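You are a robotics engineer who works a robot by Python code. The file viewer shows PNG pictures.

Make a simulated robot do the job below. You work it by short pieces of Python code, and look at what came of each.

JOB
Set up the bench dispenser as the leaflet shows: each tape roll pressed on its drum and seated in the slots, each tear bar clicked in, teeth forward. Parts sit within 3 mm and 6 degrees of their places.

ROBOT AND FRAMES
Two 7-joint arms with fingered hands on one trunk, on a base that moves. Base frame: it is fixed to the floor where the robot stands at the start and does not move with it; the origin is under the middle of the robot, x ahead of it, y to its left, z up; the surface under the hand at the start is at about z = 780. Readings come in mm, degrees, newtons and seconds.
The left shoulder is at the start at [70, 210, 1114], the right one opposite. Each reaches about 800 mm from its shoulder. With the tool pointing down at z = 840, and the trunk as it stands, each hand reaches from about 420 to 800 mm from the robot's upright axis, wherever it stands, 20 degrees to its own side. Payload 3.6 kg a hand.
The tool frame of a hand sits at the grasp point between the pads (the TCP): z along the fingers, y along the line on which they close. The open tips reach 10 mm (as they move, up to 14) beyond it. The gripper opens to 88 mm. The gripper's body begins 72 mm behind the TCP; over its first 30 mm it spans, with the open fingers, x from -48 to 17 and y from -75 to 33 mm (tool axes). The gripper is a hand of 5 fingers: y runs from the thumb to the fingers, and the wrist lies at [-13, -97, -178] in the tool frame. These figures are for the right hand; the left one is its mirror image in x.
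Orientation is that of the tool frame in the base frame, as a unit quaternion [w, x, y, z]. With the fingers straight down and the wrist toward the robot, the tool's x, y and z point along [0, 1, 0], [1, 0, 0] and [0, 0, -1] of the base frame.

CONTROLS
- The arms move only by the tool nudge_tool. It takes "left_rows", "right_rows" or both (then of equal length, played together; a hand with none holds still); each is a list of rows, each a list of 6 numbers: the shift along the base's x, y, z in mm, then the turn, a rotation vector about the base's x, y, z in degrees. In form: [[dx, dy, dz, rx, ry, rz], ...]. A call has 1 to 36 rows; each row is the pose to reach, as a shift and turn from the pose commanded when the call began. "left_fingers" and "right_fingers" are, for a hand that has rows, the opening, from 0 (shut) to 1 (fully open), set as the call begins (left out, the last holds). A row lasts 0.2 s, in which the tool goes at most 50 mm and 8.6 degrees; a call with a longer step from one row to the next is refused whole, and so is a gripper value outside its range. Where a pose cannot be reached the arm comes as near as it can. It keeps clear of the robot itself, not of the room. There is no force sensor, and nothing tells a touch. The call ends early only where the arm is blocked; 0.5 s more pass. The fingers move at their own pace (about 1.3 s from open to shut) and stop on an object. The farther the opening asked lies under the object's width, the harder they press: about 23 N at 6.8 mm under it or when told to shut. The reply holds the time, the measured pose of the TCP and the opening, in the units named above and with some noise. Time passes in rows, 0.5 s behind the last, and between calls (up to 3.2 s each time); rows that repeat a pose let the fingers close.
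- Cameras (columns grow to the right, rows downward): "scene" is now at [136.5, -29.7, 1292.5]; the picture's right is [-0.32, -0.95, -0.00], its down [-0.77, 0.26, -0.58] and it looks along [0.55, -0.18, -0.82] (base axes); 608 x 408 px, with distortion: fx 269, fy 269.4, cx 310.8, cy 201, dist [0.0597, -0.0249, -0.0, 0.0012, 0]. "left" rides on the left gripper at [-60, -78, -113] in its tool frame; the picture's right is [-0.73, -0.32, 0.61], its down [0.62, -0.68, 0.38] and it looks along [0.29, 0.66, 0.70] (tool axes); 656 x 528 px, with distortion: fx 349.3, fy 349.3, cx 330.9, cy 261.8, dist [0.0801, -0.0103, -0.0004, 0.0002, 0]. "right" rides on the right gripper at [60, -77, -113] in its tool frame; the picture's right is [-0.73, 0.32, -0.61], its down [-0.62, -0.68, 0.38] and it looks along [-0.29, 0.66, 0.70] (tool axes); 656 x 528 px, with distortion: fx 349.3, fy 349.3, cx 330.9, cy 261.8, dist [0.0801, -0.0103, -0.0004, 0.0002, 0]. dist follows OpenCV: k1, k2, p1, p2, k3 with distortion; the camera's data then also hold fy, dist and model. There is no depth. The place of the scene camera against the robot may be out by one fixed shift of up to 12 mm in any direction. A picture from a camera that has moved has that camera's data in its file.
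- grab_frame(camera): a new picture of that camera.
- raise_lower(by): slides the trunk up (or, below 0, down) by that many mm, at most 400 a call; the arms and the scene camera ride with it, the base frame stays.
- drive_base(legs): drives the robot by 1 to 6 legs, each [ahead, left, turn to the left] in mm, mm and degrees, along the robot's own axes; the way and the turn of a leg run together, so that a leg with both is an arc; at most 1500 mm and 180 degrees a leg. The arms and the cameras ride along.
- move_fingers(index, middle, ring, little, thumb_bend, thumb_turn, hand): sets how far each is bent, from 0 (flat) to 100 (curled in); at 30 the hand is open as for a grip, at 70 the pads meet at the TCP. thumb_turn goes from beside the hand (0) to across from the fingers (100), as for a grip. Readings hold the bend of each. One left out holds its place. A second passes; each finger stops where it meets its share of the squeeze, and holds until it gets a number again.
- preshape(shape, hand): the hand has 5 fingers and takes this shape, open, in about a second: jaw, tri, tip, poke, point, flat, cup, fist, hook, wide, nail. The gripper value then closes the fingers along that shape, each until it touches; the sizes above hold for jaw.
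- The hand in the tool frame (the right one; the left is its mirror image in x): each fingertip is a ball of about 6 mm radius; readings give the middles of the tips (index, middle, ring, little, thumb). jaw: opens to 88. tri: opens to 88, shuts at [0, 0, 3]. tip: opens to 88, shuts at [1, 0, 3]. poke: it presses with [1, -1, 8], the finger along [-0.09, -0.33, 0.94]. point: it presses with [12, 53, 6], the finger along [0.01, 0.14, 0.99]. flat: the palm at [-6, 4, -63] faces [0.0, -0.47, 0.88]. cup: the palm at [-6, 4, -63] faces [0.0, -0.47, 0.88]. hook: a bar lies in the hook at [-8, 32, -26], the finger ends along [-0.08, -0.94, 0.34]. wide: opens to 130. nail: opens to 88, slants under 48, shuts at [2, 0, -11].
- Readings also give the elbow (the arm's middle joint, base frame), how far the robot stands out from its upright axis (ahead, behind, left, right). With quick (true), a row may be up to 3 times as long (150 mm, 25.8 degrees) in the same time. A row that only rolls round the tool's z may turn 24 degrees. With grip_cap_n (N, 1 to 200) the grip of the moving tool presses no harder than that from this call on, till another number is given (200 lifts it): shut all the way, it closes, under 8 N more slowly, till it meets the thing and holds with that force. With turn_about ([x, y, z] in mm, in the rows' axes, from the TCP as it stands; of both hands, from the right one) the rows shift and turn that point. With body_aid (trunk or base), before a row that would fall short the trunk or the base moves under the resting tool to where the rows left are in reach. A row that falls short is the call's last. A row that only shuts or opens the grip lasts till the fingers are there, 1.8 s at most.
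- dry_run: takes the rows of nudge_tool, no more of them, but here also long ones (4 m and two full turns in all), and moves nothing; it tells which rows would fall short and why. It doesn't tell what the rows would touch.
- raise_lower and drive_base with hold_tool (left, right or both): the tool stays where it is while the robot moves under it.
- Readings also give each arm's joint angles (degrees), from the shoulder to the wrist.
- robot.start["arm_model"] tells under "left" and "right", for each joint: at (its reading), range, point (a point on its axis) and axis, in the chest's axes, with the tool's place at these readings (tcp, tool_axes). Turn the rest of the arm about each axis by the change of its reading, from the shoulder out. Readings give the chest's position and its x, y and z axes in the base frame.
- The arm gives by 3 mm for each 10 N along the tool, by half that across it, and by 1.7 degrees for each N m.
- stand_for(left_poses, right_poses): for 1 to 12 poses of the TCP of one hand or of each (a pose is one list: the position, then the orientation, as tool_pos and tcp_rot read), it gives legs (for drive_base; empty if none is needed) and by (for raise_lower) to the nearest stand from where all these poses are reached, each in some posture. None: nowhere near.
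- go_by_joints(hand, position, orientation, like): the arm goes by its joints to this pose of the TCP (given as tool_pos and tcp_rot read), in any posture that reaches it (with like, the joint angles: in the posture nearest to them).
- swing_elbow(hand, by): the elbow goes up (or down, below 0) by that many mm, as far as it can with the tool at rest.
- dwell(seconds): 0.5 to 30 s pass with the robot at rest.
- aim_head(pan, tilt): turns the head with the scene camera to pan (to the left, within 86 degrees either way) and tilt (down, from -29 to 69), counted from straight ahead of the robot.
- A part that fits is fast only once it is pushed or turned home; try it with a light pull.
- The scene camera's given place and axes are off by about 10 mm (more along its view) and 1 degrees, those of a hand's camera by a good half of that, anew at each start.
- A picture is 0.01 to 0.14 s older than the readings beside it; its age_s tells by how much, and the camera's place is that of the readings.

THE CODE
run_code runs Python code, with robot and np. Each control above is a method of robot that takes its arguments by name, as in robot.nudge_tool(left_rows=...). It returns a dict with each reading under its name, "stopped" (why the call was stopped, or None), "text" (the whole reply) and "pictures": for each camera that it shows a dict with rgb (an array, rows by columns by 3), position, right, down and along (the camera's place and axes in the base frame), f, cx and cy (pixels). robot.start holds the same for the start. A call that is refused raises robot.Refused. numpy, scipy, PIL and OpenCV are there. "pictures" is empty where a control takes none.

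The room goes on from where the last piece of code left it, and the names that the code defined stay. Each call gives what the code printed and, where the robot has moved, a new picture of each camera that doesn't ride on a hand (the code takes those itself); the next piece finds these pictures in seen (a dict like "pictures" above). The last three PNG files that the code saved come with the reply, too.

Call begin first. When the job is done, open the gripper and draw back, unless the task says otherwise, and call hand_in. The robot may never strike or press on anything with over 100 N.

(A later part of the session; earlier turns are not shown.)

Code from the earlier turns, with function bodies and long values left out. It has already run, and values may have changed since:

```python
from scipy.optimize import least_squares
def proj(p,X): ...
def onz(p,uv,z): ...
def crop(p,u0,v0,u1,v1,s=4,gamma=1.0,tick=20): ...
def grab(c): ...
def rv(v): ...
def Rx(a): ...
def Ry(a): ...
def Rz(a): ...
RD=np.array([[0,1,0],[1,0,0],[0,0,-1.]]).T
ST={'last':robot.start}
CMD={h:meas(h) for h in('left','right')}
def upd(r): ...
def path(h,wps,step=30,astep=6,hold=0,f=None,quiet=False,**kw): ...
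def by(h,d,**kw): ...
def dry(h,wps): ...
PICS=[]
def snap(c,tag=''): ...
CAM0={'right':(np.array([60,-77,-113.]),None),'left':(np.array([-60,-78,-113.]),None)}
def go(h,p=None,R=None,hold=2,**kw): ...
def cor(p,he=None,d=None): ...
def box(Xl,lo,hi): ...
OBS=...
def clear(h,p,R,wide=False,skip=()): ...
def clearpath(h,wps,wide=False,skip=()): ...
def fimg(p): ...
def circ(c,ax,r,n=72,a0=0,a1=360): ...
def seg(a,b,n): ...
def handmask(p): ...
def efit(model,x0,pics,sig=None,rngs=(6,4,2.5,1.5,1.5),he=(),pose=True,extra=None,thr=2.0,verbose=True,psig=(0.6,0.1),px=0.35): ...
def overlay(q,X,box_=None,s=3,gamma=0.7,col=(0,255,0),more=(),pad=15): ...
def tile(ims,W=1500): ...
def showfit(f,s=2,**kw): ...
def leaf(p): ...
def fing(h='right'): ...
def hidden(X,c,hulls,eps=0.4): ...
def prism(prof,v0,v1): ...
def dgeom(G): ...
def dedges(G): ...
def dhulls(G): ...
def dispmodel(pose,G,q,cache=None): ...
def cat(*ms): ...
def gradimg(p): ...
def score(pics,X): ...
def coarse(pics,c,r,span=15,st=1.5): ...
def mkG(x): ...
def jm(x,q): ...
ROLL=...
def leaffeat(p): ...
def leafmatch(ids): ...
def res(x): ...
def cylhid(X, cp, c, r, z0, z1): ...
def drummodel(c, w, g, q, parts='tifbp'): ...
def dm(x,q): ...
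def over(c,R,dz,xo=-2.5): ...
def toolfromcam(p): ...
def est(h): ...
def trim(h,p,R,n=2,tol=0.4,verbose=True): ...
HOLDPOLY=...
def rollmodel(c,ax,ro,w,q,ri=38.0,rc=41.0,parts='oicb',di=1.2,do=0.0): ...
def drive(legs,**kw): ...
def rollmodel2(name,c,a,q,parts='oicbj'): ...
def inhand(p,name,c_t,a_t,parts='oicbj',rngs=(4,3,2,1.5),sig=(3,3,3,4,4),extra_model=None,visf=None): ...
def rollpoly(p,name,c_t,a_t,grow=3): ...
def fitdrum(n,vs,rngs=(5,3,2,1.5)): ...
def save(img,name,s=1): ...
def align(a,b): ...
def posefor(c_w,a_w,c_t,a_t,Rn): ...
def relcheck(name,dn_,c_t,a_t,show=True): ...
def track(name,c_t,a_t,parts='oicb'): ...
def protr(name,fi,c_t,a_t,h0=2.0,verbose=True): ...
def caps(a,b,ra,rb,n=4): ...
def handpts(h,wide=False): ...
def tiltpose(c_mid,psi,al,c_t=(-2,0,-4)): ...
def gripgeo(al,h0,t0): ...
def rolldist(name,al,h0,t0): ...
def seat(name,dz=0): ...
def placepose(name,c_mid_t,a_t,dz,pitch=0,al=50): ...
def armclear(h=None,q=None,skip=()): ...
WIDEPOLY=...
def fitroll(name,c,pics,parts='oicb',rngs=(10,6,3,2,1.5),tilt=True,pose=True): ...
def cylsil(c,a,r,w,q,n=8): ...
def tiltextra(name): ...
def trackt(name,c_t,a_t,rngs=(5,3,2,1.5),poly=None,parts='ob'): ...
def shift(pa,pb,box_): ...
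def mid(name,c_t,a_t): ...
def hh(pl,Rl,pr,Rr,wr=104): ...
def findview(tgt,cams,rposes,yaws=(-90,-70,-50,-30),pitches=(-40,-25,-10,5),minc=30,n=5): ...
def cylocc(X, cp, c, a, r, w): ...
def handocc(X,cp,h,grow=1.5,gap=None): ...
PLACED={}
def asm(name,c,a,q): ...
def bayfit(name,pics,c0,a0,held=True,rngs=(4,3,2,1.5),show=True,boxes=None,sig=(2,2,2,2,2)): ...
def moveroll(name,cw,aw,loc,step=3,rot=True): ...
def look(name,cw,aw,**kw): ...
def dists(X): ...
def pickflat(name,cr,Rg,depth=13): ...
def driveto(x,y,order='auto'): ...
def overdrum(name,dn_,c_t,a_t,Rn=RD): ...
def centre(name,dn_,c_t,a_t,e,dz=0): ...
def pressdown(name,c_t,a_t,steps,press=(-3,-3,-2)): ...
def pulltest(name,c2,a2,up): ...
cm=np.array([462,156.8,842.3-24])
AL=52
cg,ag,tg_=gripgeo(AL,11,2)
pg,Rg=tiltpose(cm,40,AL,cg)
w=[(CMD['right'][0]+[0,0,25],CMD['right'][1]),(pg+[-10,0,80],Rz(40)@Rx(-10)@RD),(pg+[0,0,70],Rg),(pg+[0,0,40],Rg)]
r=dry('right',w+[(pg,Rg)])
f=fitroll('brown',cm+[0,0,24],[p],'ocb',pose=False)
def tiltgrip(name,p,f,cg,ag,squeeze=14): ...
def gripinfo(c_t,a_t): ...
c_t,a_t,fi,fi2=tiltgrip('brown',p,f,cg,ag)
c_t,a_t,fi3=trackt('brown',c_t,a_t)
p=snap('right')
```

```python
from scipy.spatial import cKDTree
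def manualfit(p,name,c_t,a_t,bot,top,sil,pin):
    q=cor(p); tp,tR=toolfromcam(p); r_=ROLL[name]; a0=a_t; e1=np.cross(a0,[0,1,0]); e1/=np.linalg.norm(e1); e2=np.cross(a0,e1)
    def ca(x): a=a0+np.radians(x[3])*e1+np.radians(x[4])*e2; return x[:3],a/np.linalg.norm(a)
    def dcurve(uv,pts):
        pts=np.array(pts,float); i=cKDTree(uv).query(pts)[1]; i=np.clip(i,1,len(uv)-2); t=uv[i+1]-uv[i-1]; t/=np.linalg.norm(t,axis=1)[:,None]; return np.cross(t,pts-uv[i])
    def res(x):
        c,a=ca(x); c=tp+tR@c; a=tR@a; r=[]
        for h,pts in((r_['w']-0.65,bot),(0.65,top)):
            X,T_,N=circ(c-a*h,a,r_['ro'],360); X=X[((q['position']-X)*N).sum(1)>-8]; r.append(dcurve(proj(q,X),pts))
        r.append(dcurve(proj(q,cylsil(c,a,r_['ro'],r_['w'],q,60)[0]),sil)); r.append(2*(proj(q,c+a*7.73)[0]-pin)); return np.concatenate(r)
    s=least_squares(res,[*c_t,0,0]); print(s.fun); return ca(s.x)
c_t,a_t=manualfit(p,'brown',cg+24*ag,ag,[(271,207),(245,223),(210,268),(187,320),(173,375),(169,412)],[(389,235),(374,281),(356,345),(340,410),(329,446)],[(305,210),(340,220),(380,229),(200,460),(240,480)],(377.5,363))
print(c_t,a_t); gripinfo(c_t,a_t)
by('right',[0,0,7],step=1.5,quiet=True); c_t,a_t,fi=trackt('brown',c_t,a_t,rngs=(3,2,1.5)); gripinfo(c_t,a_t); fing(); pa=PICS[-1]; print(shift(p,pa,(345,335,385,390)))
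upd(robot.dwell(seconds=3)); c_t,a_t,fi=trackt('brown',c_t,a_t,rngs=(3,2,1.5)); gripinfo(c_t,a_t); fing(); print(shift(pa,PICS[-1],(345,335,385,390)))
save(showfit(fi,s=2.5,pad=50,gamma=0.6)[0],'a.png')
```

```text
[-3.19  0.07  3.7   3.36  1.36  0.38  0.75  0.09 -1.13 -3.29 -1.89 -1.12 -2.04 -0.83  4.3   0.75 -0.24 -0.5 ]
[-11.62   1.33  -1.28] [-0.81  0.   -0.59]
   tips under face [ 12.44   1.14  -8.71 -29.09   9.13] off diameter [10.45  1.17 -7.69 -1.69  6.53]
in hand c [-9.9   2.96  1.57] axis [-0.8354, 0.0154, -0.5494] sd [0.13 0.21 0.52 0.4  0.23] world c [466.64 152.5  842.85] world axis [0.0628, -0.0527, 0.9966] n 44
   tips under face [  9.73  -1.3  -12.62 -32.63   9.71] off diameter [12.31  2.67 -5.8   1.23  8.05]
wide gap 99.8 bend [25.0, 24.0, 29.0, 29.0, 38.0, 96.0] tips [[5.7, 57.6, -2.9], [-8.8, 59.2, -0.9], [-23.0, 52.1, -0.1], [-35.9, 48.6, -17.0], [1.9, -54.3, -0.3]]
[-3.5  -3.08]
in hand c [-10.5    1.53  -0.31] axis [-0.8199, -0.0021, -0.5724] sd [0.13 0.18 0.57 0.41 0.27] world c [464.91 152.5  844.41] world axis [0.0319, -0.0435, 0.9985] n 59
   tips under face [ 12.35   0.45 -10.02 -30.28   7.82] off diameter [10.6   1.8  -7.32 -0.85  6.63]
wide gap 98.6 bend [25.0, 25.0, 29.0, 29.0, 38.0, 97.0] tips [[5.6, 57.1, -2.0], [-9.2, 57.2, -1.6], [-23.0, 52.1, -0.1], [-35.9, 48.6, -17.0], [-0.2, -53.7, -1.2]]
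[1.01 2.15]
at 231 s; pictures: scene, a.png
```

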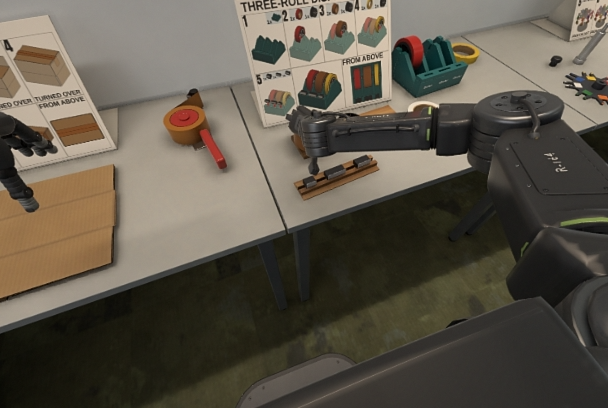

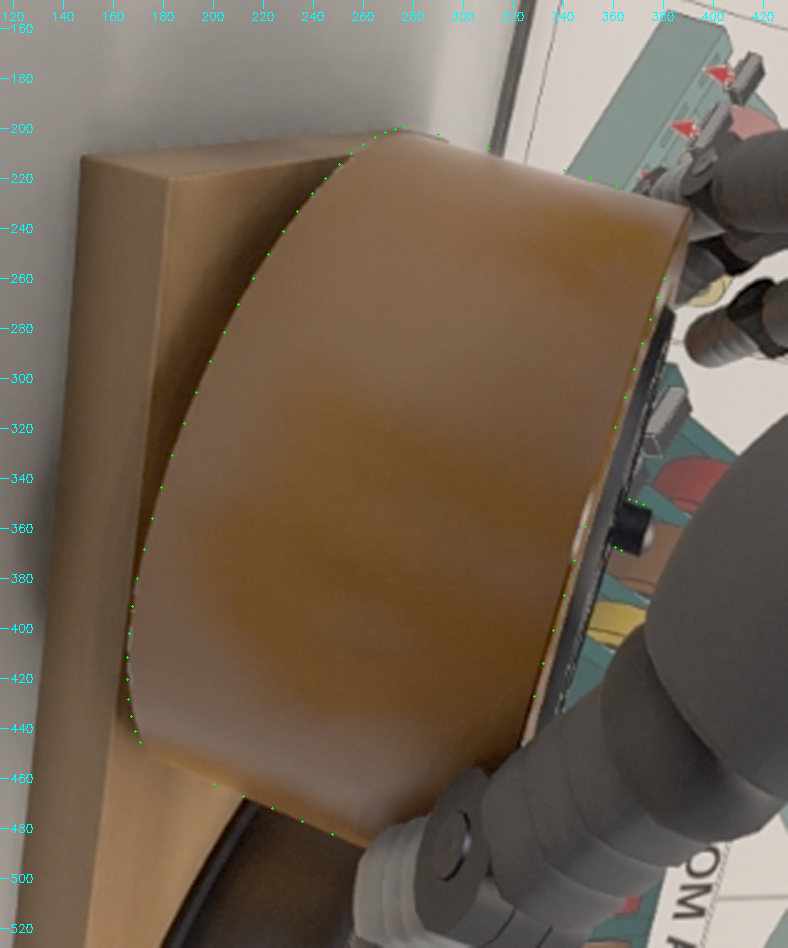

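```python
by('right',[0,0,-4.5],step=1.5,quiet=True); c_t,a_t,fi=trackt('brown',c_t,a_t,rngs=(4,3,2,1.5)); gripinfo(c_t,a_t)
go('right',f=0.95,hold=5); fing()
c_t,a_t,fi1=trackt('brown',c_t,a_t,rngs=(8,5,3,2,1.5),poly=WIDEPOLY); gripinfo(c_t,a_t)
save(tile(showfit(fi,s=2.5,pad=50,gamma=0.6)+showfit(fi1,s=2.5,pad=50,gamma=0.6),1900),'a.png')
```

```text
in hand c [-11.06   1.73   0.47] axis [-0.8125, 0.006, -0.583] sd [0.12 0.16 0.45 0.35 0.22] world c [466.42 153.3  842.09] world axis [0.0295, -0.0249, 0.9993] n 64
   tips under face [ 12.54  -0.03 -10.34 -30.65   8.18] off diameter [12.02  2.76 -6.5  -0.29  7.69]
t=234.9 right pos [460.7 156.8 832.9] err [ 0.04 -2.76 -1.12] rot err [-0.02  0.01 -0.17] gap 124.6 J [76.2, 39.3, -99.9, 90.7, 12.0, -56.3, 28.5] stop None
wide gap 124.6 bend [17.0, 18.0, 15.0, 2.0, 0.0, 100.0] tips [[5.5, 67.0, -9.7], [-9.2, 67.7, -8.3], [-23.1, 67.9, -11.0], [-37.7, 63.6, -29.8], [-0.2, -68.5, -10.0]]
in hand c [-10.68   1.94  -0.15] axis [-0.8065, 0.0104, -0.5912] sd [0.11 0.13 0.37 0.29 0.2 ] world c [466.34 153.62 842.21] world axis [0.0257, -0.0156, 0.9995] n 73
   tips under face [  6.73  -4.31 -17.11 -39.96   3.36] off diameter [17.27  7.45  1.4   7.93 14.14]
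at 235 s; pictures: scene, a.png
```

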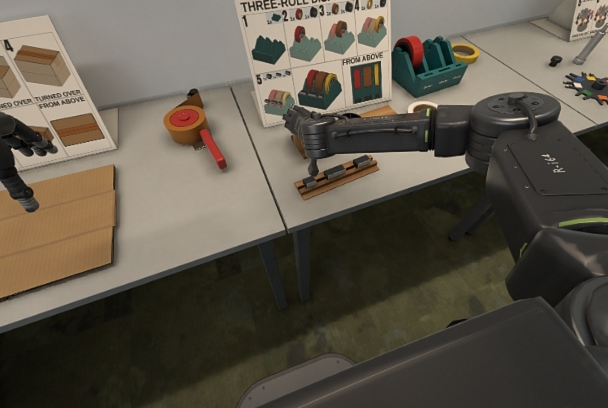

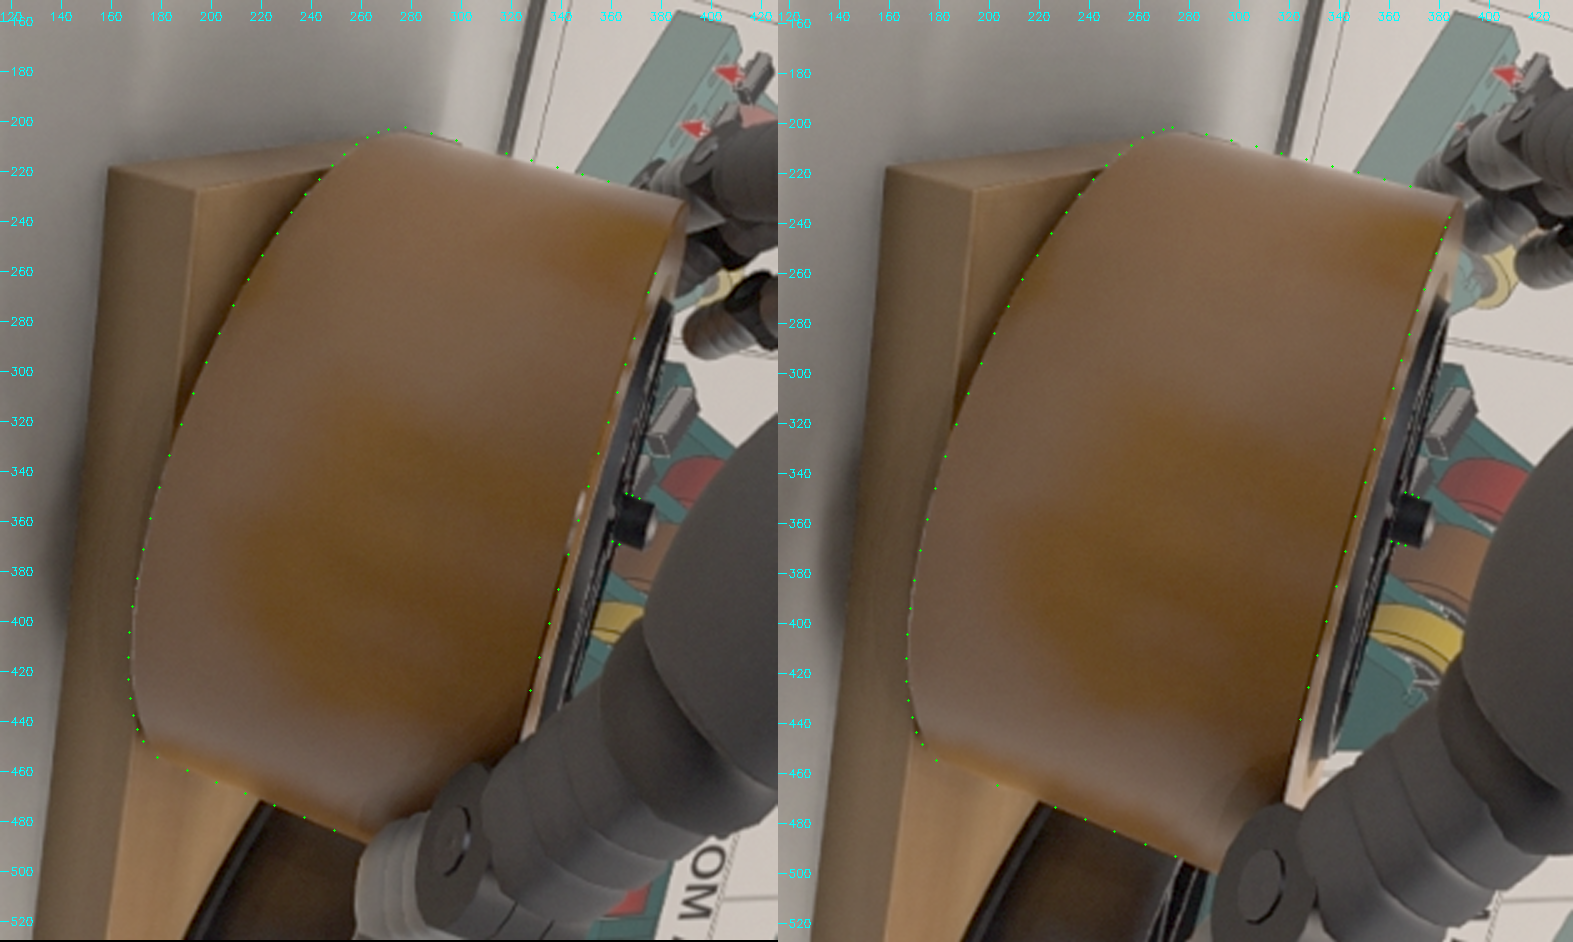

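```python
p=PICS[-1]; tp,tR=toolfromcam(p)
def m2(x,q,name='brown'):
    r_=ROLL[name]; c=x[:3]; a=np.array([0,0,1.]); out=[]
    for h in(x[3],r_['w']-x[4]):
        X,T_,N=circ(c-a*h,a,r_['ro'],120); d=q['position']-X; out.append((X,T_,(d*N).sum(1)>0.05*np.linalg.norm(d,axis=1)))
    out.append(cylsil(c,a,r_['ro'],r_['w'],q,16)); out.append(cylsil(c+a*8.2,a,4.0,7.5,q,4))
    X,T_,N=circ(c+a*1.65,a,36.17,90); d=q['position']-X; out.append((X,T_,(d*N).sum(1)<-0.5*np.linalg.norm(d,axis=1)))
    return cat(*out)
f=efit(m2,[464,155,843,0.65,0.65],[p],sig=np.array([5,5,5,1,1]),rngs=(5,3,2,1.5),pose=False)
print(tR.T@(f['x'][:3]-tp),tR.T@[0,0,1]); gripinfo(tR.T@(f['x'][:3]-tp),tR.T@[0,0,1])
save(showfit(f,s=4,pad=20,gamma=0.6)[0],'a.png')
```

```text
x [466.18 153.66 843.28   0.16   0.28] 
sd [0.12 0.08 0.06 0.07 0.11] 
 [(131, 0.16)]
[-11.45   1.84  -0.91] [-0.79  0.   -0.61]
   tips under face [  7.94  -2.8  -15.43 -38.5    3.34] off diameter [17.34  7.21  0.81  6.68 14.08]
at 235 s; pictures: a.png
```

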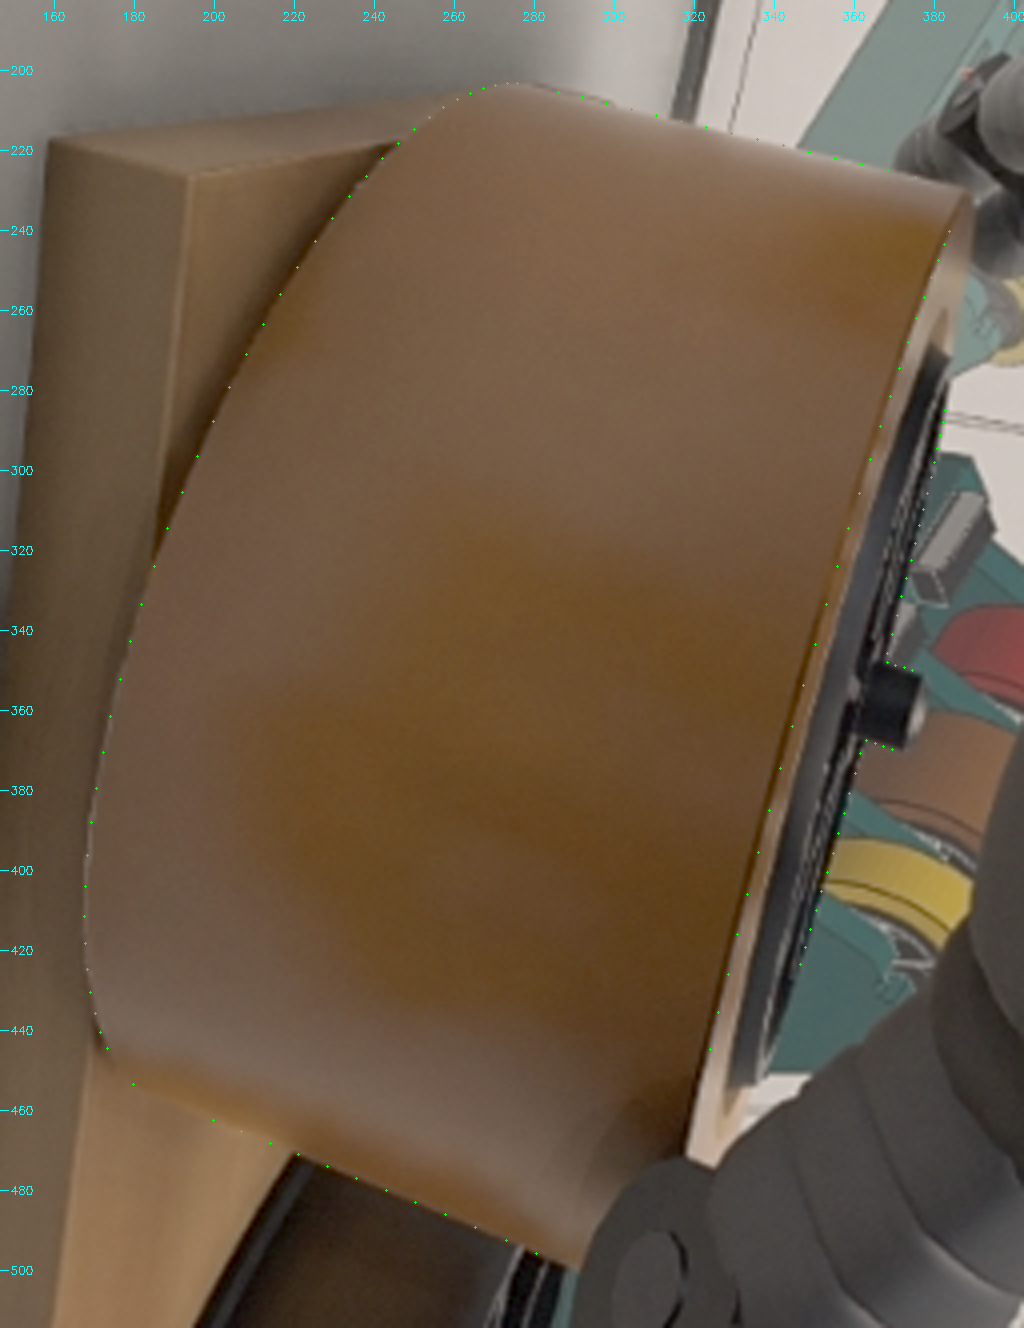

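```python
def tiltmodel(name,c,a,q):
    r_=ROLL[name]; out=[]
    for h in(0.2,r_['w']-0.3):
        X,T_,N=circ(c-a*h,a,r_['ro'],120); d=q['position']-X; out.append((X,T_,(d*N).sum(1)>0.05*np.linalg.norm(d,axis=1)))
    out.append(cylsil(c,a,r_['ro'],r_['w'],q,16)); out.append(cylsil(c+a*8.2,a,4.0,7.5,q,4))
    X,T_,N=circ(c+a*1.65,a,36.17,90); d=q['position']-X; out.append((X,T_,((d*N).sum(1)<-0.5*np.linalg.norm(d,axis=1))&(d@a>2)))
    return cat(*out)
def trackt(name,c_t,a_t,rngs=(5,3,2,1.5),poly=None,p=None,asig=3):
    if p is None: p=snap('right','track')
    p['poly']=poly or HOLDPOLY; tp,tR=toolfromcam(p); a0=np.array(a_t,float); e1=np.cross(a0,[0,1,0]); e1/=np.linalg.norm(e1); e2=np.cross(a0,e1)
    def ax(x): a=a0+np.radians(x[3])*e1+np.radians(x[4])*e2; return a/np.linalg.norm(a)
    f=efit(lambda x,q:tiltmodel(name,tp+tR@x[:3],tR@ax(x),q),[*c_t,0,0],[p],sig=np.array([3,3,3,asig,asig]),rngs=rngs,pose=False,verbose=False)
    c=f['x'][:3]; a=ax(f['x']); print('in hand c',c,'axis',a.round(3).tolist(),'world c',tp+tR@c,'world axis',(tR@a).round(3).tolist(),'n',len(f['data'][0][0]))
    return c,a,f
c_t,a_t=tR.T@(f['x'][:3]-tp),tR.T@[0,0,1]; cw=f['x'][:3].copy()
pc,Rc=CMD['right']; yv=Rc[:,1]; tv=np.cross([0,0,1],yv); Q=rv(tv*2.0)
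assert (Q@yv)[2]<0
pn=pc+[0,0,-4.5]+yv*1.0
go('right',pn,Q@Rc,step=2,hold=2)
tp,tR=est('right'); c_t,a_t,fi1=trackt('brown',tR.T@(cw-tp),tR.T@[0,0,1],poly=WIDEPOLY); gripinfo(c_t,a_t)
go('right',f=0.70,hold=5); fing(); upd(robot.dwell(seconds=1.5)); fing()
c_t,a_t,fi=trackt('brown',c_t,a_t,rngs=(8,5,3,2,1.5)); gripinfo(c_t,a_t)
save(tile(showfit(fi1,s=2.5,pad=50,gamma=0.6)+showfit(fi,s=2.5,pad=50,gamma=0.6),1900),'a.png')
```

```text
t=236.0 right pos [460.6 156.8 827.4] err [-0.82 -3.4  -2.12] rot err [-0.08  0.07 -0.22] gap 124.6 J [76.4, 38.2, -100.3, 89.3, 14.0, -56.5, 26.5] stop None
in hand c [-14.98   0.65  -3.85] axis [-0.806, -0.031, -0.591] world c [466.49 153.65 841.91] world axis [0.022, -0.02, 1.0] n 93
   tips under face [ 15.07   4.08  -8.72 -31.73   6.17] off diameter [16.83  7.01  0.96  7.48 13.7 ]
t=238.3 right pos [460.5 159.  829.8] err [-0.92 -1.2   0.28] rot err [-0.13  0.09 -0.13] gap 96.6 J [76.5, 38.2, -100.3, 89.4, 14.1, -56.6, 26.4] stop None
wide gap 96.6 bend [26.0, 26.0, 29.0, 33.0, 11.0, 97.0] tips [[4.7, 54.5, -1.1], [-8.7, 56.0, 1.3], [-23.6, 52.0, -1.2], [-36.8, 47.6, -16.1], [0.0, -56.8, -2.2]]
wide gap 95.6 bend [27.0, 25.0, 31.0, 33.0, 38.0, 97.0] tips [[4.7, 54.5, -1.1], [-10.1, 56.6, 0.2], [-22.7, 49.8, -0.4], [-36.8, 47.6, -16.1], [-0.1, -55.2, -0.2]]
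in hand c [-15.85  -0.06  -1.31] axis [-0.799, -0.034, -0.6] world c [466.09 153.17 842.48] world axis [0.011, -0.013, 1.0] n 87
   tips under face [ 18.43   7.45  -3.22 -23.98  11.37] off diameter [12.17  2.25 -4.83 -0.73  8.57]
at 240 s; pictures: scene, a.png
```

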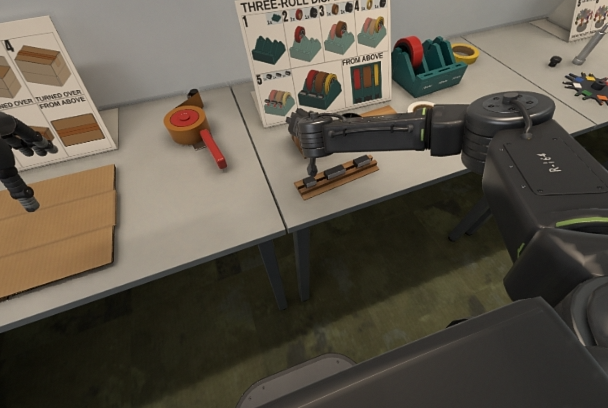

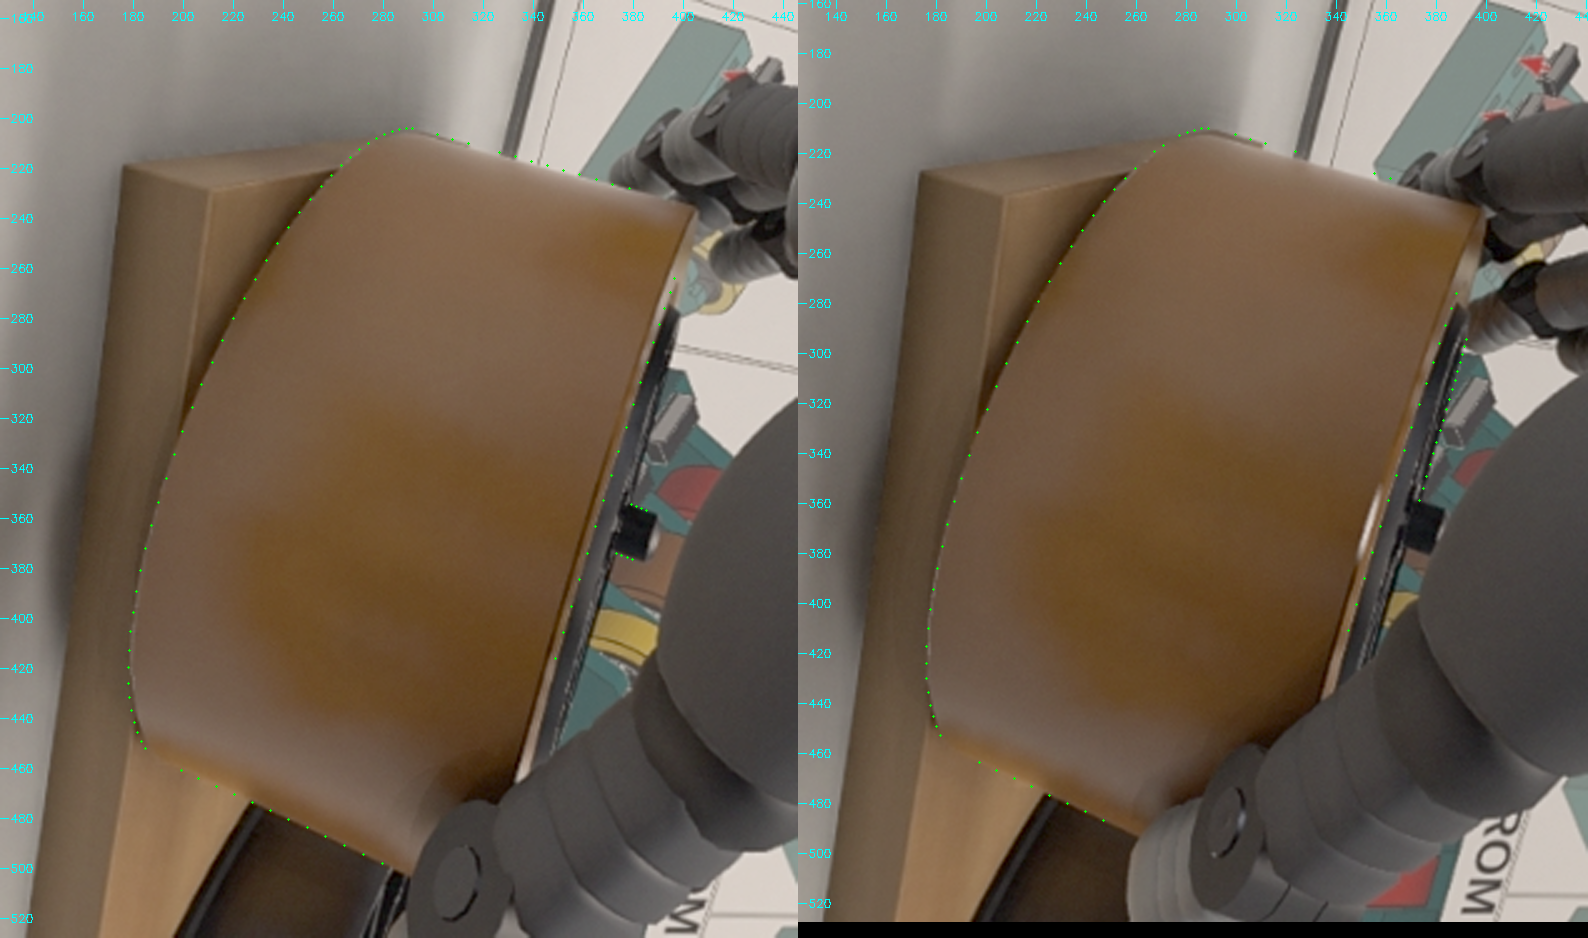

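```python
by('right',[0,0,5],step=1,f=0.67,quiet=True); c_t,a_t,fi=trackt('brown',c_t,a_t); gripinfo(c_t,a_t); fing()
by('right',[0,0,8],step=2,quiet=True); c_t,a_t,fi=trackt('brown',c_t,a_t); gripinfo(c_t,a_t); fing(); pa=PICS[-1]
upd(robot.dwell(seconds=3)); c_t,a_t,fi=trackt('brown',c_t,a_t); gripinfo(c_t,a_t); fing(); print(shift(pa,PICS[-1],(345,335,385,390)))
save(showfit(fi,s=2.5,pad=50,gamma=0.6)[0],'a.png')
```

```text
in hand c [-14.96  -0.06  -0.73] axis [-0.809, -0.051, -0.585] world c [467.76 151.01 844.65] world axis [0.011, -0.04, 0.999] n 74
   tips under face [ 19.71   8.64  -2.76 -24.21   9.61] off diameter [12.14  2.12 -5.08 -0.34  8.76]
wide gap 94.5 bend [26.0, 25.0, 31.0, 33.0, 38.0, 96.0] tips [[5.8, 56.2, -0.7], [-9.1, 57.1, 0.9], [-22.2, 48.5, 0.3], [-36.8, 47.6, -16.1], [0.3, -55.9, -0.5]]
in hand c [-15.61   0.54   0.75] axis [-0.806, -0.04, -0.59] world c [470.05 149.78 853.56] world axis [0.017, -0.027, 0.999] n 97
   tips under face [ 18.33   7.6   -4.11 -25.15   9.84] off diameter [14.    3.73 -4.02  1.09 11.21]
wide gap 95.1 bend [27.0, 25.0, 31.0, 33.0, 38.0, 97.0] tips [[5.7, 55.0, -1.0], [-9.1, 57.1, 0.9], [-22.9, 49.9, 0.4], [-36.8, 47.6, -16.1], [0.7, -53.5, -1.2]]
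in hand c [-15.24   0.48   0.88] axis [-0.811, -0.039, -0.584] world c [470.11 150.24 852.75] world axis [0.023, -0.032, 0.999] n 98
   tips under face [ 17.99   7.68  -3.64 -25.58   9.74] off diameter [13.76  3.92 -2.53  1.18 10.97]
wide gap 95.1 bend [27.0, 25.0, 31.0, 33.0, 38.0, 97.0] tips [[5.7, 55.0, -1.0], [-8.5, 57.4, 0.9], [-21.2, 49.3, -0.3], [-36.8, 47.6, -16.1], [0.8, -54.0, -1.1]]
[-0.15  0.13]
at 246 s; pictures: scene, a.png
```

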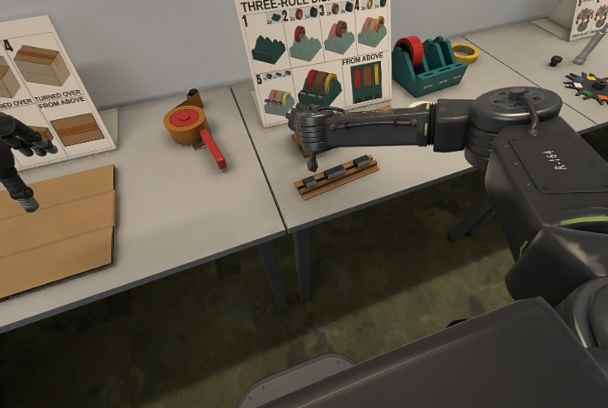

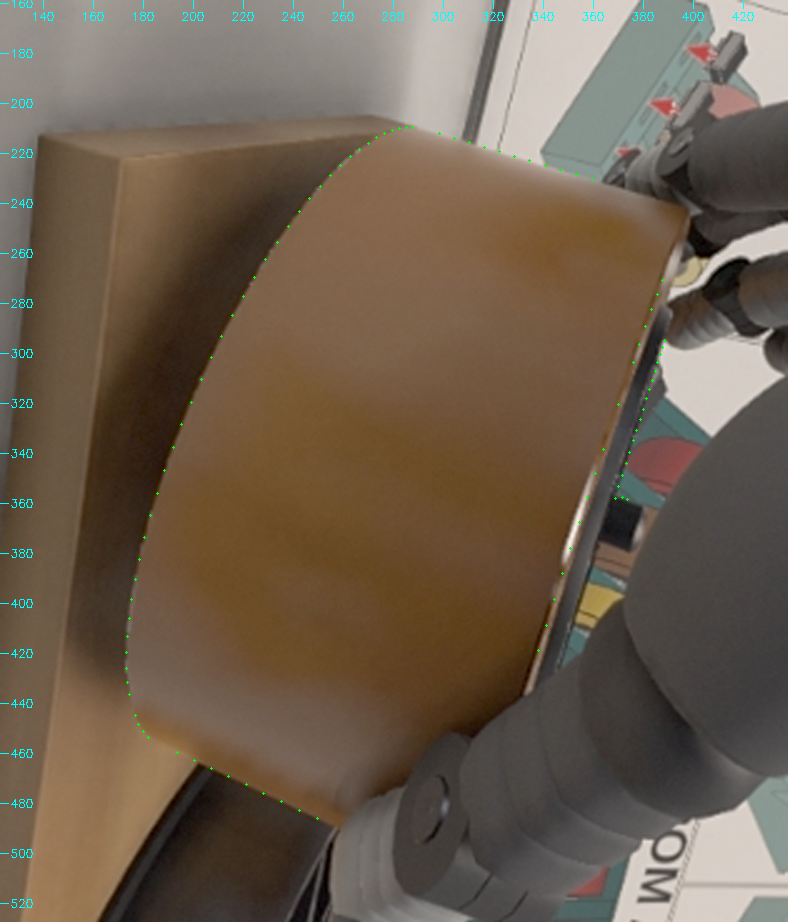

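```python
OBS.pop('d48')
by('right',[0,0,25],step=5,quiet=True); by('right',[-25,0,60],step=10,quiet=True)
pp,Rp=placepose('brown',mid('brown',c_t,a_t),a_t,90,5,AL)
w=[(np.array([410,90,935.]),Rz(22)@Rx(-5)@RD),(np.array([385,20,955.]),Rp)]
print(clearpath('right',w,104)); r=dry('right',w); assert 'every row' in r['text']
path('right',w,hold=2,step=25,astep=5); fing()
c_t,a_t,fi=trackt('brown',c_t,a_t,rngs=(8,5,3,2,1.5)); gripinfo(c_t,a_t); pa=PICS[-1]
upd(robot.dwell(seconds=2)); c_t,a_t,fi=trackt('brown',c_t,a_t); print(shift(pa,PICS[-1],(345,335,385,390)))
save(showfit(fi,s=2.5,pad=50)[0],'a.png')
```

```text
('d24', (106.6, 7), 12)
every row is in reach
right fingertips at the last pose, as now bent (base frame): [[438.0, 30.0, 963.0], [443.0, 21.0, 953.0], [439.0, 8.0, 946.0], [439.0, -13.0, 950.0], [332.0, 9.0, 950.0]]
t=254.7 right pos [383.5  18.5 953.8] err [-1.5 -1.5 -1.2] rot err [ 0.1   0.05 -0.2 ] gap 94.2 J [70.3, 69.0, -69.2, 76.5, 122.4, -51.2, -6.3] stop None
wide gap 94.2 bend [28.0, 25.0, 31.0, 33.0, 37.0, 96.0] tips [[5.7, 55.0, -1.0], [-8.5, 57.4, 0.9], [-21.2, 49.3, -0.3], [-36.8, 47.6, -16.1], [1.0, -54.4, 0.0]]
in hand c [-16.05   0.71   2.52] axis [-0.802, -0.038, -0.596] world c [387.8    7.35 942.3 ] world axis [0.121, -0.993, 0.011] n 104
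   tips under face [ 17.39   7.23  -3.98 -25.97  10.09] off diameter [15.8   5.8  -0.81  2.57 12.19]
in hand c [-16.25   0.73   2.63] axis [-0.802, -0.038, -0.596] world c [387.92   7.07 942.07] world axis [0.121, -0.993, 0.01] n 105
[0.4  0.26]
at 257 s; pictures: scene, a.png
```

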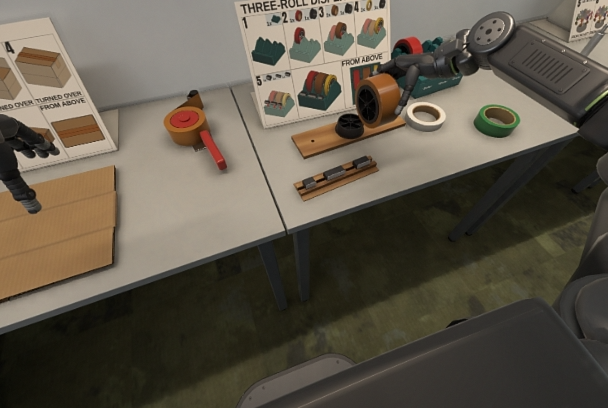

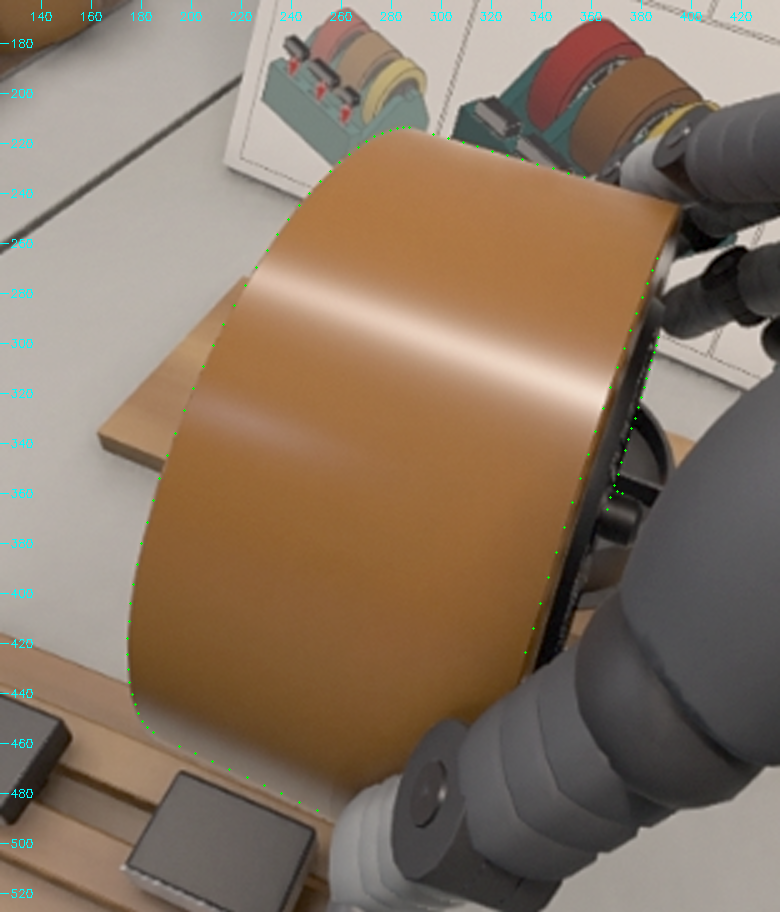

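```python
driveto(0,-95); fing()
c_t,a_t,fi=trackt('brown',c_t,a_t); gripinfo(c_t,a_t)
pp,Rp=placepose('brown',mid('brown',c_t,a_t),a_t,82,5,AL)
wr=[(np.array([pp[0]-30,pp[1]-40,max(pp[2]+5,CMD['right'][0][2])]),Rp),(pp,Rp)]
print(pp,clearpath('right',wr,104),clear('right',pp-[0,0,82],Rp,106)); dry('right',wr+[(pp-[0,0,85],Rp)])
cams=[(x,y,z) for x in(420,460) for y in(-240,-210,-180) for z in(980,1030)]
o=findview(seat('brown',25)+[0,15,0],cams,[(pp,Rp),(pp-[0,0,85],Rp)],yaws=(-70,-55,-40,-25),pitches=(-40,-25),n=8)
```

```text
base [-204.3  374.9    0.3] -> [  2.7 -92.7  -0.2] None
wide gap 94.2 bend [28.0, 26.0, 31.0, 33.0, 37.0, 97.0] tips [[6.1, 54.0, -0.9], [-8.6, 56.7, 0.6], [-21.2, 49.3, -0.3], [-36.8, 47.6, -16.1], [1.0, -54.4, 0.0]]
in hand c [-16.38   0.5    2.68] axis [-0.8, -0.035, -0.6] world c [ 589.52 -461.45  941.32] world axis [0.117, -0.993, 0.014] n 101
   tips under face [ 17.7    6.94  -3.93 -25.94  10.37] off diameter [16.35  6.33 -0.51  2.78 12.57]
[ 691.85 -319.47  947.35] ('disp', (61.6, 14), 11) [('disp', (6.6, 28)), ('in_red', (46.8, 0))]
every row is in reach
right fingertips at the last pose, as now bent (base frame): [[743.0, -307.0, 872.0], [749.0, -317.0, 862.0], [744.0, -329.0, 854.0], [745.0, -350.0, 858.0], [638.0, -328.0, 859.0]]
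259 65 (460, -240, 980) (-40, -40, 20) [ 610.29 -239.92  963.18] (465, 327) [ 100.    1. -118.   90.    8.  -58.   99.]
259 56 (460, -240, 980) (-25, -40, 0) [ 606.34 -240.79  941.87] (422, 321) [  95.    4. -114.   90.    5.  -56.  110.]
259 54 (460, -240, 980) (-25, -40, 20) [ 605.15 -201.03  963.18] (524, 251) [ 106.   -3. -123.   93.   19.  -74.  106.]
259 42 (460, -240, 980) (-25, -25, 20) [ 597.65 -197.53  933.97] (442, 190) [ 105.   -2. -120.   89.   34.  -66.   93.]
266 61 (460, -210, 980) (-40, -40, 20) [ 610.29 -209.92  963.18] (486, 290) [ 100.    7. -117.   95.    5.  -58.   99.]
266 50 (460, -210, 980) (-55, -40, 20) [ 605.19 -248.82  963.18] (434, 365) [  94.    9. -111.   90.   -3.  -40.   93.]
266 42 (460, -210, 980) (-25, -40, 0) [ 606.34 -210.79  941.87] (450, 292) [  94.   10. -114.   95.    3.  -56.  109.]
266 37 (460, -210, 980) (-25, -40, 20) [ 605.15 -171.03  963.18] (552, 212) [ 105.    3. -123.   98.   16.  -74.  106.]
at 261 s; pictures: scene
```

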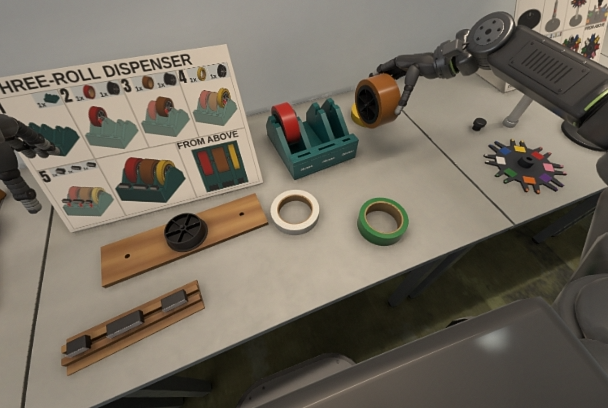

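```python
Rl=Rz(-40)@Ry(-40)@Rx(20)@RD; pl=np.array([450,-215,985.])-Rl@CAM0['left'][0]
wl=[(np.array([520,-40,1015.]),Rz(-20)@Ry(-20)@Rx(10)@RD),(pl,Rl)]
print(clearpath('left',wl),hh(pl,Rl,pp,Rp)); r=dry('left',wl); assert 'every row' in r['text']
path('right',wr,step=25,hold=0); path('left',wl,hold=2,step=40,astep=8); print(armclear('left'))
c_t,a_t,fi=trackt('brown',c_t,a_t); gripinfo(c_t,a_t); pR=PICS[-1]; pL=snap('left','obs'); tp,tR=toolfromcam(pR)
xb,cw,aw=bayfit('brown',[pL,pR],tp+tR@c_t,tR@a_t,rngs=(5,4,3,2,1.5))
```

```text
('leaf', (63.3, 14), 23) 88.62662120992967
every row is in reach
left fingertips at the last pose, as now bent (base frame): [[627.0, -244.0, 998.0], [635.0, -233.0, 1001.0], [639.0, -220.0, 1007.0], [632.0, -206.0, 1020.0], [571.0, -191.0, 936.0]]
t=264.1 right pos [ 693.  -319.6  948.8] err [ 1.15 -0.13  1.45] rot err [-0.06 -0.11 -0.07] gap 94.2 J [78.2, 42.5, -74.5, 57.2, 114.5, -47.9, 1.0] stop None
t=266.7 left pos [ 599.6 -217.1  965.3] err [-0.69 -2.18 -2.88] rot err [-0.12  0.17  0.2 ] gap 88.0 J [100.3, 6.7, -116.2, 96.8, 6.0, -60.7, 98.3] stop None
('disp', 127)
in hand c [-16.93   0.27   2.8 ] axis [-0.792, -0.028, -0.61] world c [ 696.1  -330.61  935.81] world axis [0.132, -0.991, 0.012] n 102
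   tips under face [ 18.13   7.36  -5.21 -25.93  10.27] off diameter [16.84  6.62 -1.19  2.84 12.4 ]
brown rel to seat (back,left,up, yaw, roll) [-0.82 -1.29 82.72  0.22  0.63] sd [0.29 0.13 0.12 0.09 0.11] [394, 78]
at 267 s; pictures: scene, a.png
```

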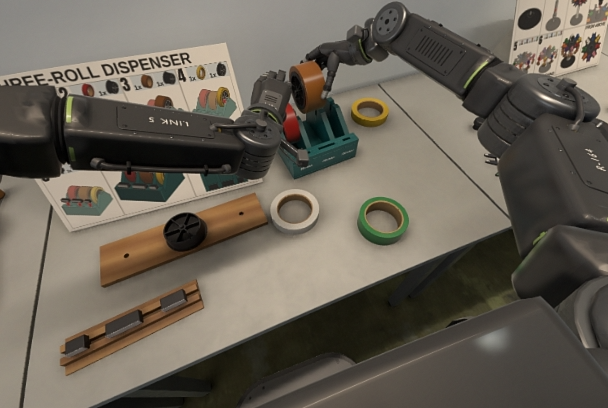

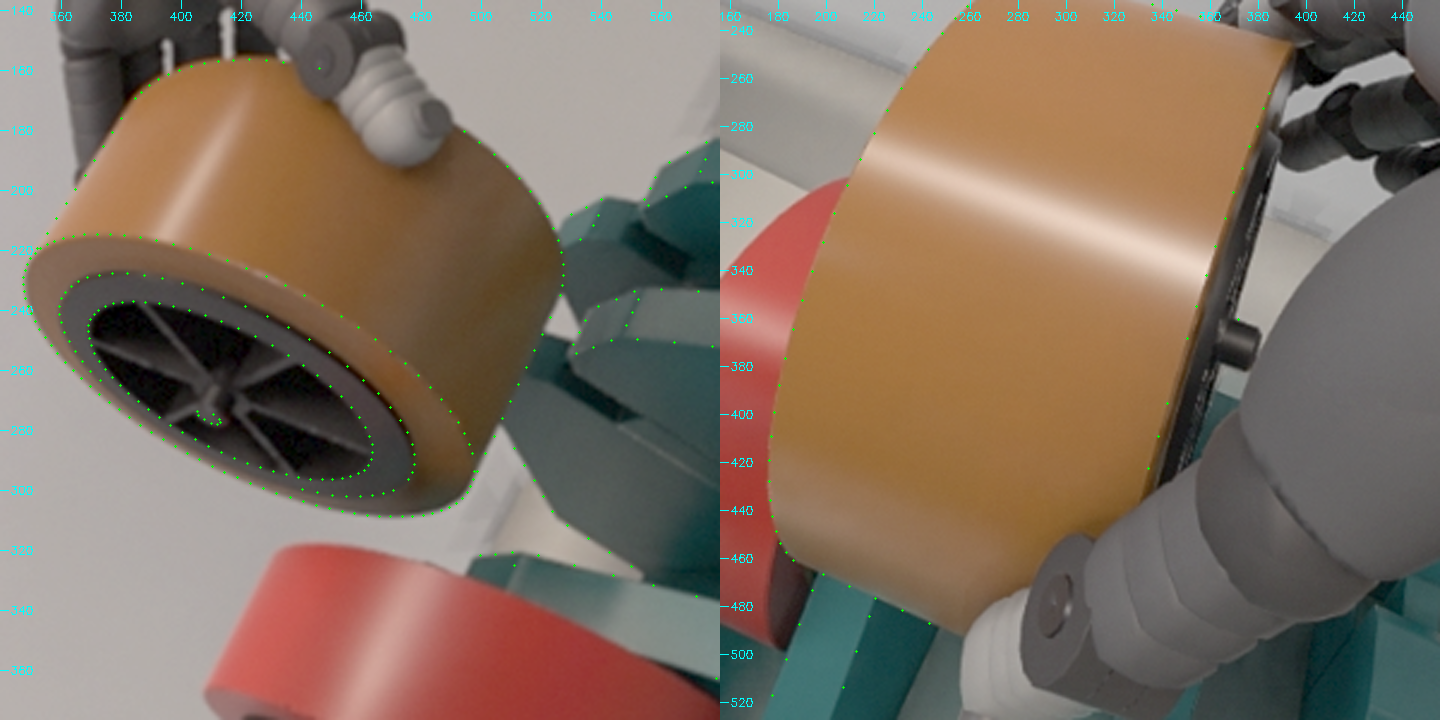

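```python
def insert(name,cw,aw,steps):
    for z,lat,rot in steps:
        cw,aw=moveroll(name,cw,aw,[-0.1,lat,z],step=2.5,rot=rot); xb,cw,aw=look(name,cw,aw)
        if abs(xb[2]-z)>2.8 or abs(xb[3:]).max()>1.6 or abs(xb[1])>1.8: print('halt'); break
    return xb,cw,aw
xb,cw,aw=insert('brown',cw,aw,[(76,-0.3,True),(66,-0.3,True),(59,-0.3,False),(50,0,False),(29,0,False)]); fing()
print(clear('right',CMD['right'][0]-[0,0,xb[2]],CMD['right'][1],104))
```

```text
brown rel to seat (back,left,up, yaw, roll) [-0.65 -0.93 76.85  0.25  0.07] sd [0.27 0.13 0.13 0.09 0.11] [379, 76]
brown rel to seat (back,left,up, yaw, roll) [ 0.33  1.32 65.09 -0.36  0.2 ] sd [0.27 0.13 0.14 0.1  0.12] [337, 74]
brown rel to seat (back,left,up, yaw, roll) [-0.92  0.06 58.64 -0.75  0.08] sd [0.26 0.13 0.14 0.1  0.12] [322, 78]
brown rel to seat (back,left,up, yaw, roll) [-0.59 -0.63 50.99 -0.48  0.54] sd [0.25 0.13 0.14 0.1  0.13] [300, 79]
brown rel to seat (back,left,up, yaw, roll) [-0.14  0.28 26.63 -0.01  1.13] sd [0.23 0.13 0.14 0.13 0.14] [256, 80]
wide gap 93.3 bend [28.0, 26.0, 31.0, 33.0, 36.0, 97.0] tips [[6.0, 54.2, 0.4], [-8.9, 57.0, 3.1], [-23.1, 50.1, 0.0], [-36.8, 47.6, -16.1], [0.2, -53.8, 0.4]]
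[('disp', (5.5, 28)), ('in_red', (46.9, 0))]
at 275 s; pictures: scene, a.png
```

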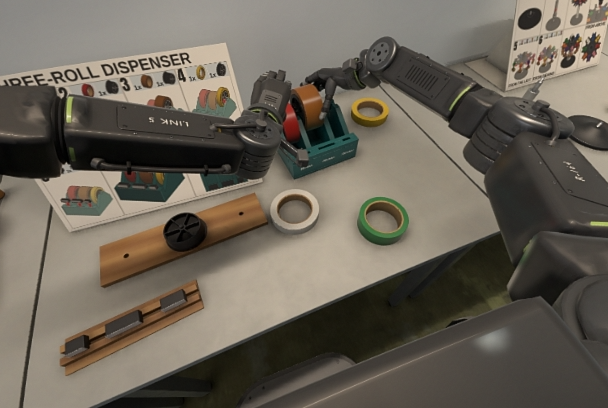

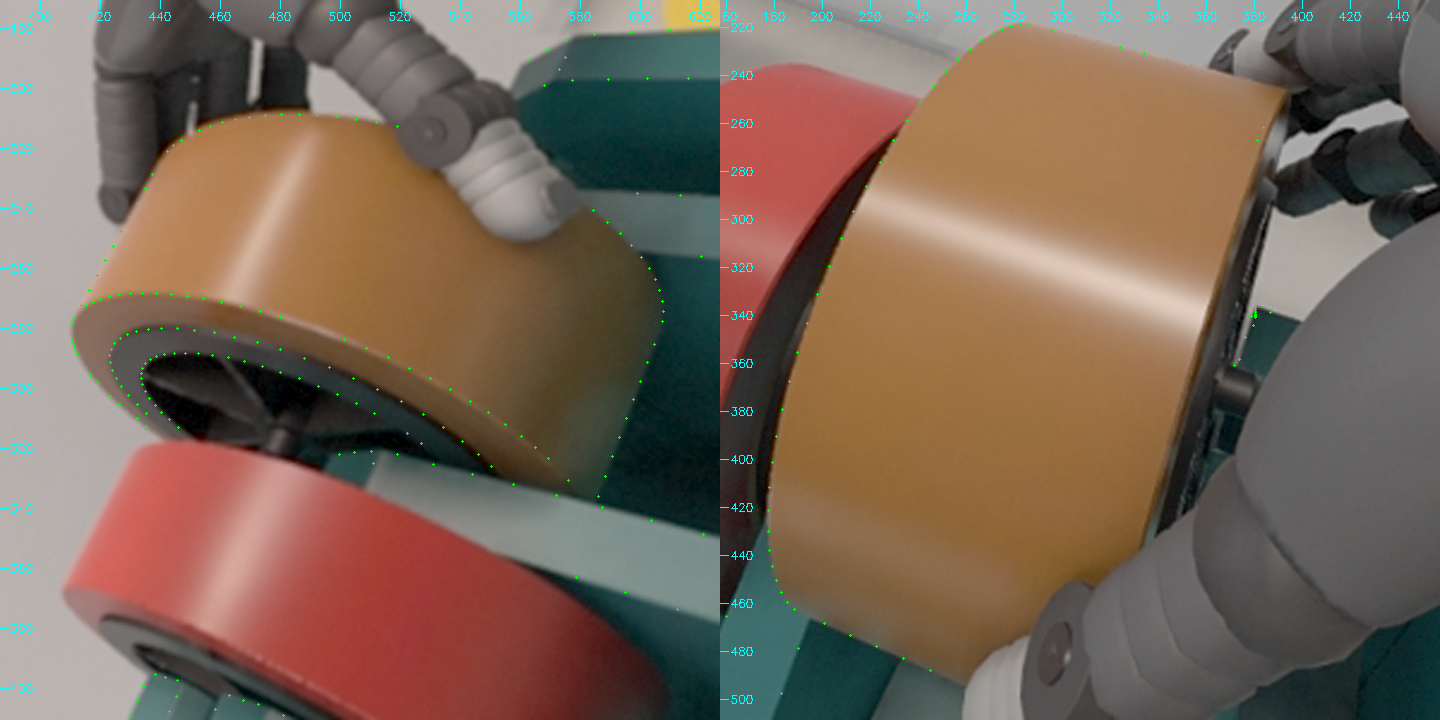

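```python
xb,cw,aw=insert('brown',cw,aw,[(13,0,True),(5,0,False),(0.7,0,False)]); fing()
assert xb[2]<2.5
go('right',f=0.92,hold=6,quiet=True); fing()
assert ST['last']['right_finger_gap']>112
by('right',[0,0,25],step=6,quiet=True); by('right',[0,-15,50],step=12)
pL=snap('left','obs'); pR=snap('right','obs'); pR['poly']=WIDEPOLY
xb,cw,aw=bayfit('brown',[pL,pR],cw,aw); PLACED['brown']=(cw,aw)
```

```text
brown rel to seat (back,left,up, yaw, roll) [ 0.4  -0.54 14.13 -0.3  -0.04] sd [0.2  0.14 0.13 0.15 0.15] [238, 71]
brown rel to seat (back,left,up, yaw, roll) [ 0.18 -0.33  5.32 -0.39  0.12] sd [0.18 0.15 0.13 0.16 0.16] [228, 85]
brown rel to seat (back,left,up, yaw, roll) [-0.35  0.35  0.5  -0.61  0.41] sd [0.18 0.15 0.13 0.17 0.16] [216, 76]
wide gap 93.3 bend [28.0, 26.0, 31.0, 33.0, 36.0, 97.0] tips [[6.0, 54.2, 0.4], [-9.0, 55.4, 1.8], [-23.1, 50.1, 0.0], [-36.8, 47.6, -16.1], [0.2, -53.8, 0.4]]
wide gap 119.9 bend [18.0, 19.0, 17.0, 5.0, 0.0, 100.0] tips [[4.5, 65.2, -8.5], [-8.9, 65.1, -7.1], [-23.0, 66.0, -9.8], [-38.7, 61.9, -28.1], [-0.1, -65.6, -8.2]]
t=284.6 right pos [ 691.9 -332.7  940.6] err [-1.16  0.83  0.3 ] rot err [-0.11  0.03  0.02] gap 119.9 J [76.1, 42.7, -71.8, 54.8, 116.3, -49.1, -2.1] stop None
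brown rel to seat (back,left,up, yaw, roll) [-0.31  0.32  0.3  -0.56  0.76] sd [0.15 0.15 0.12 0.16 0.17] [245, 120]
at 285 s; pictures: scene, a.png
```

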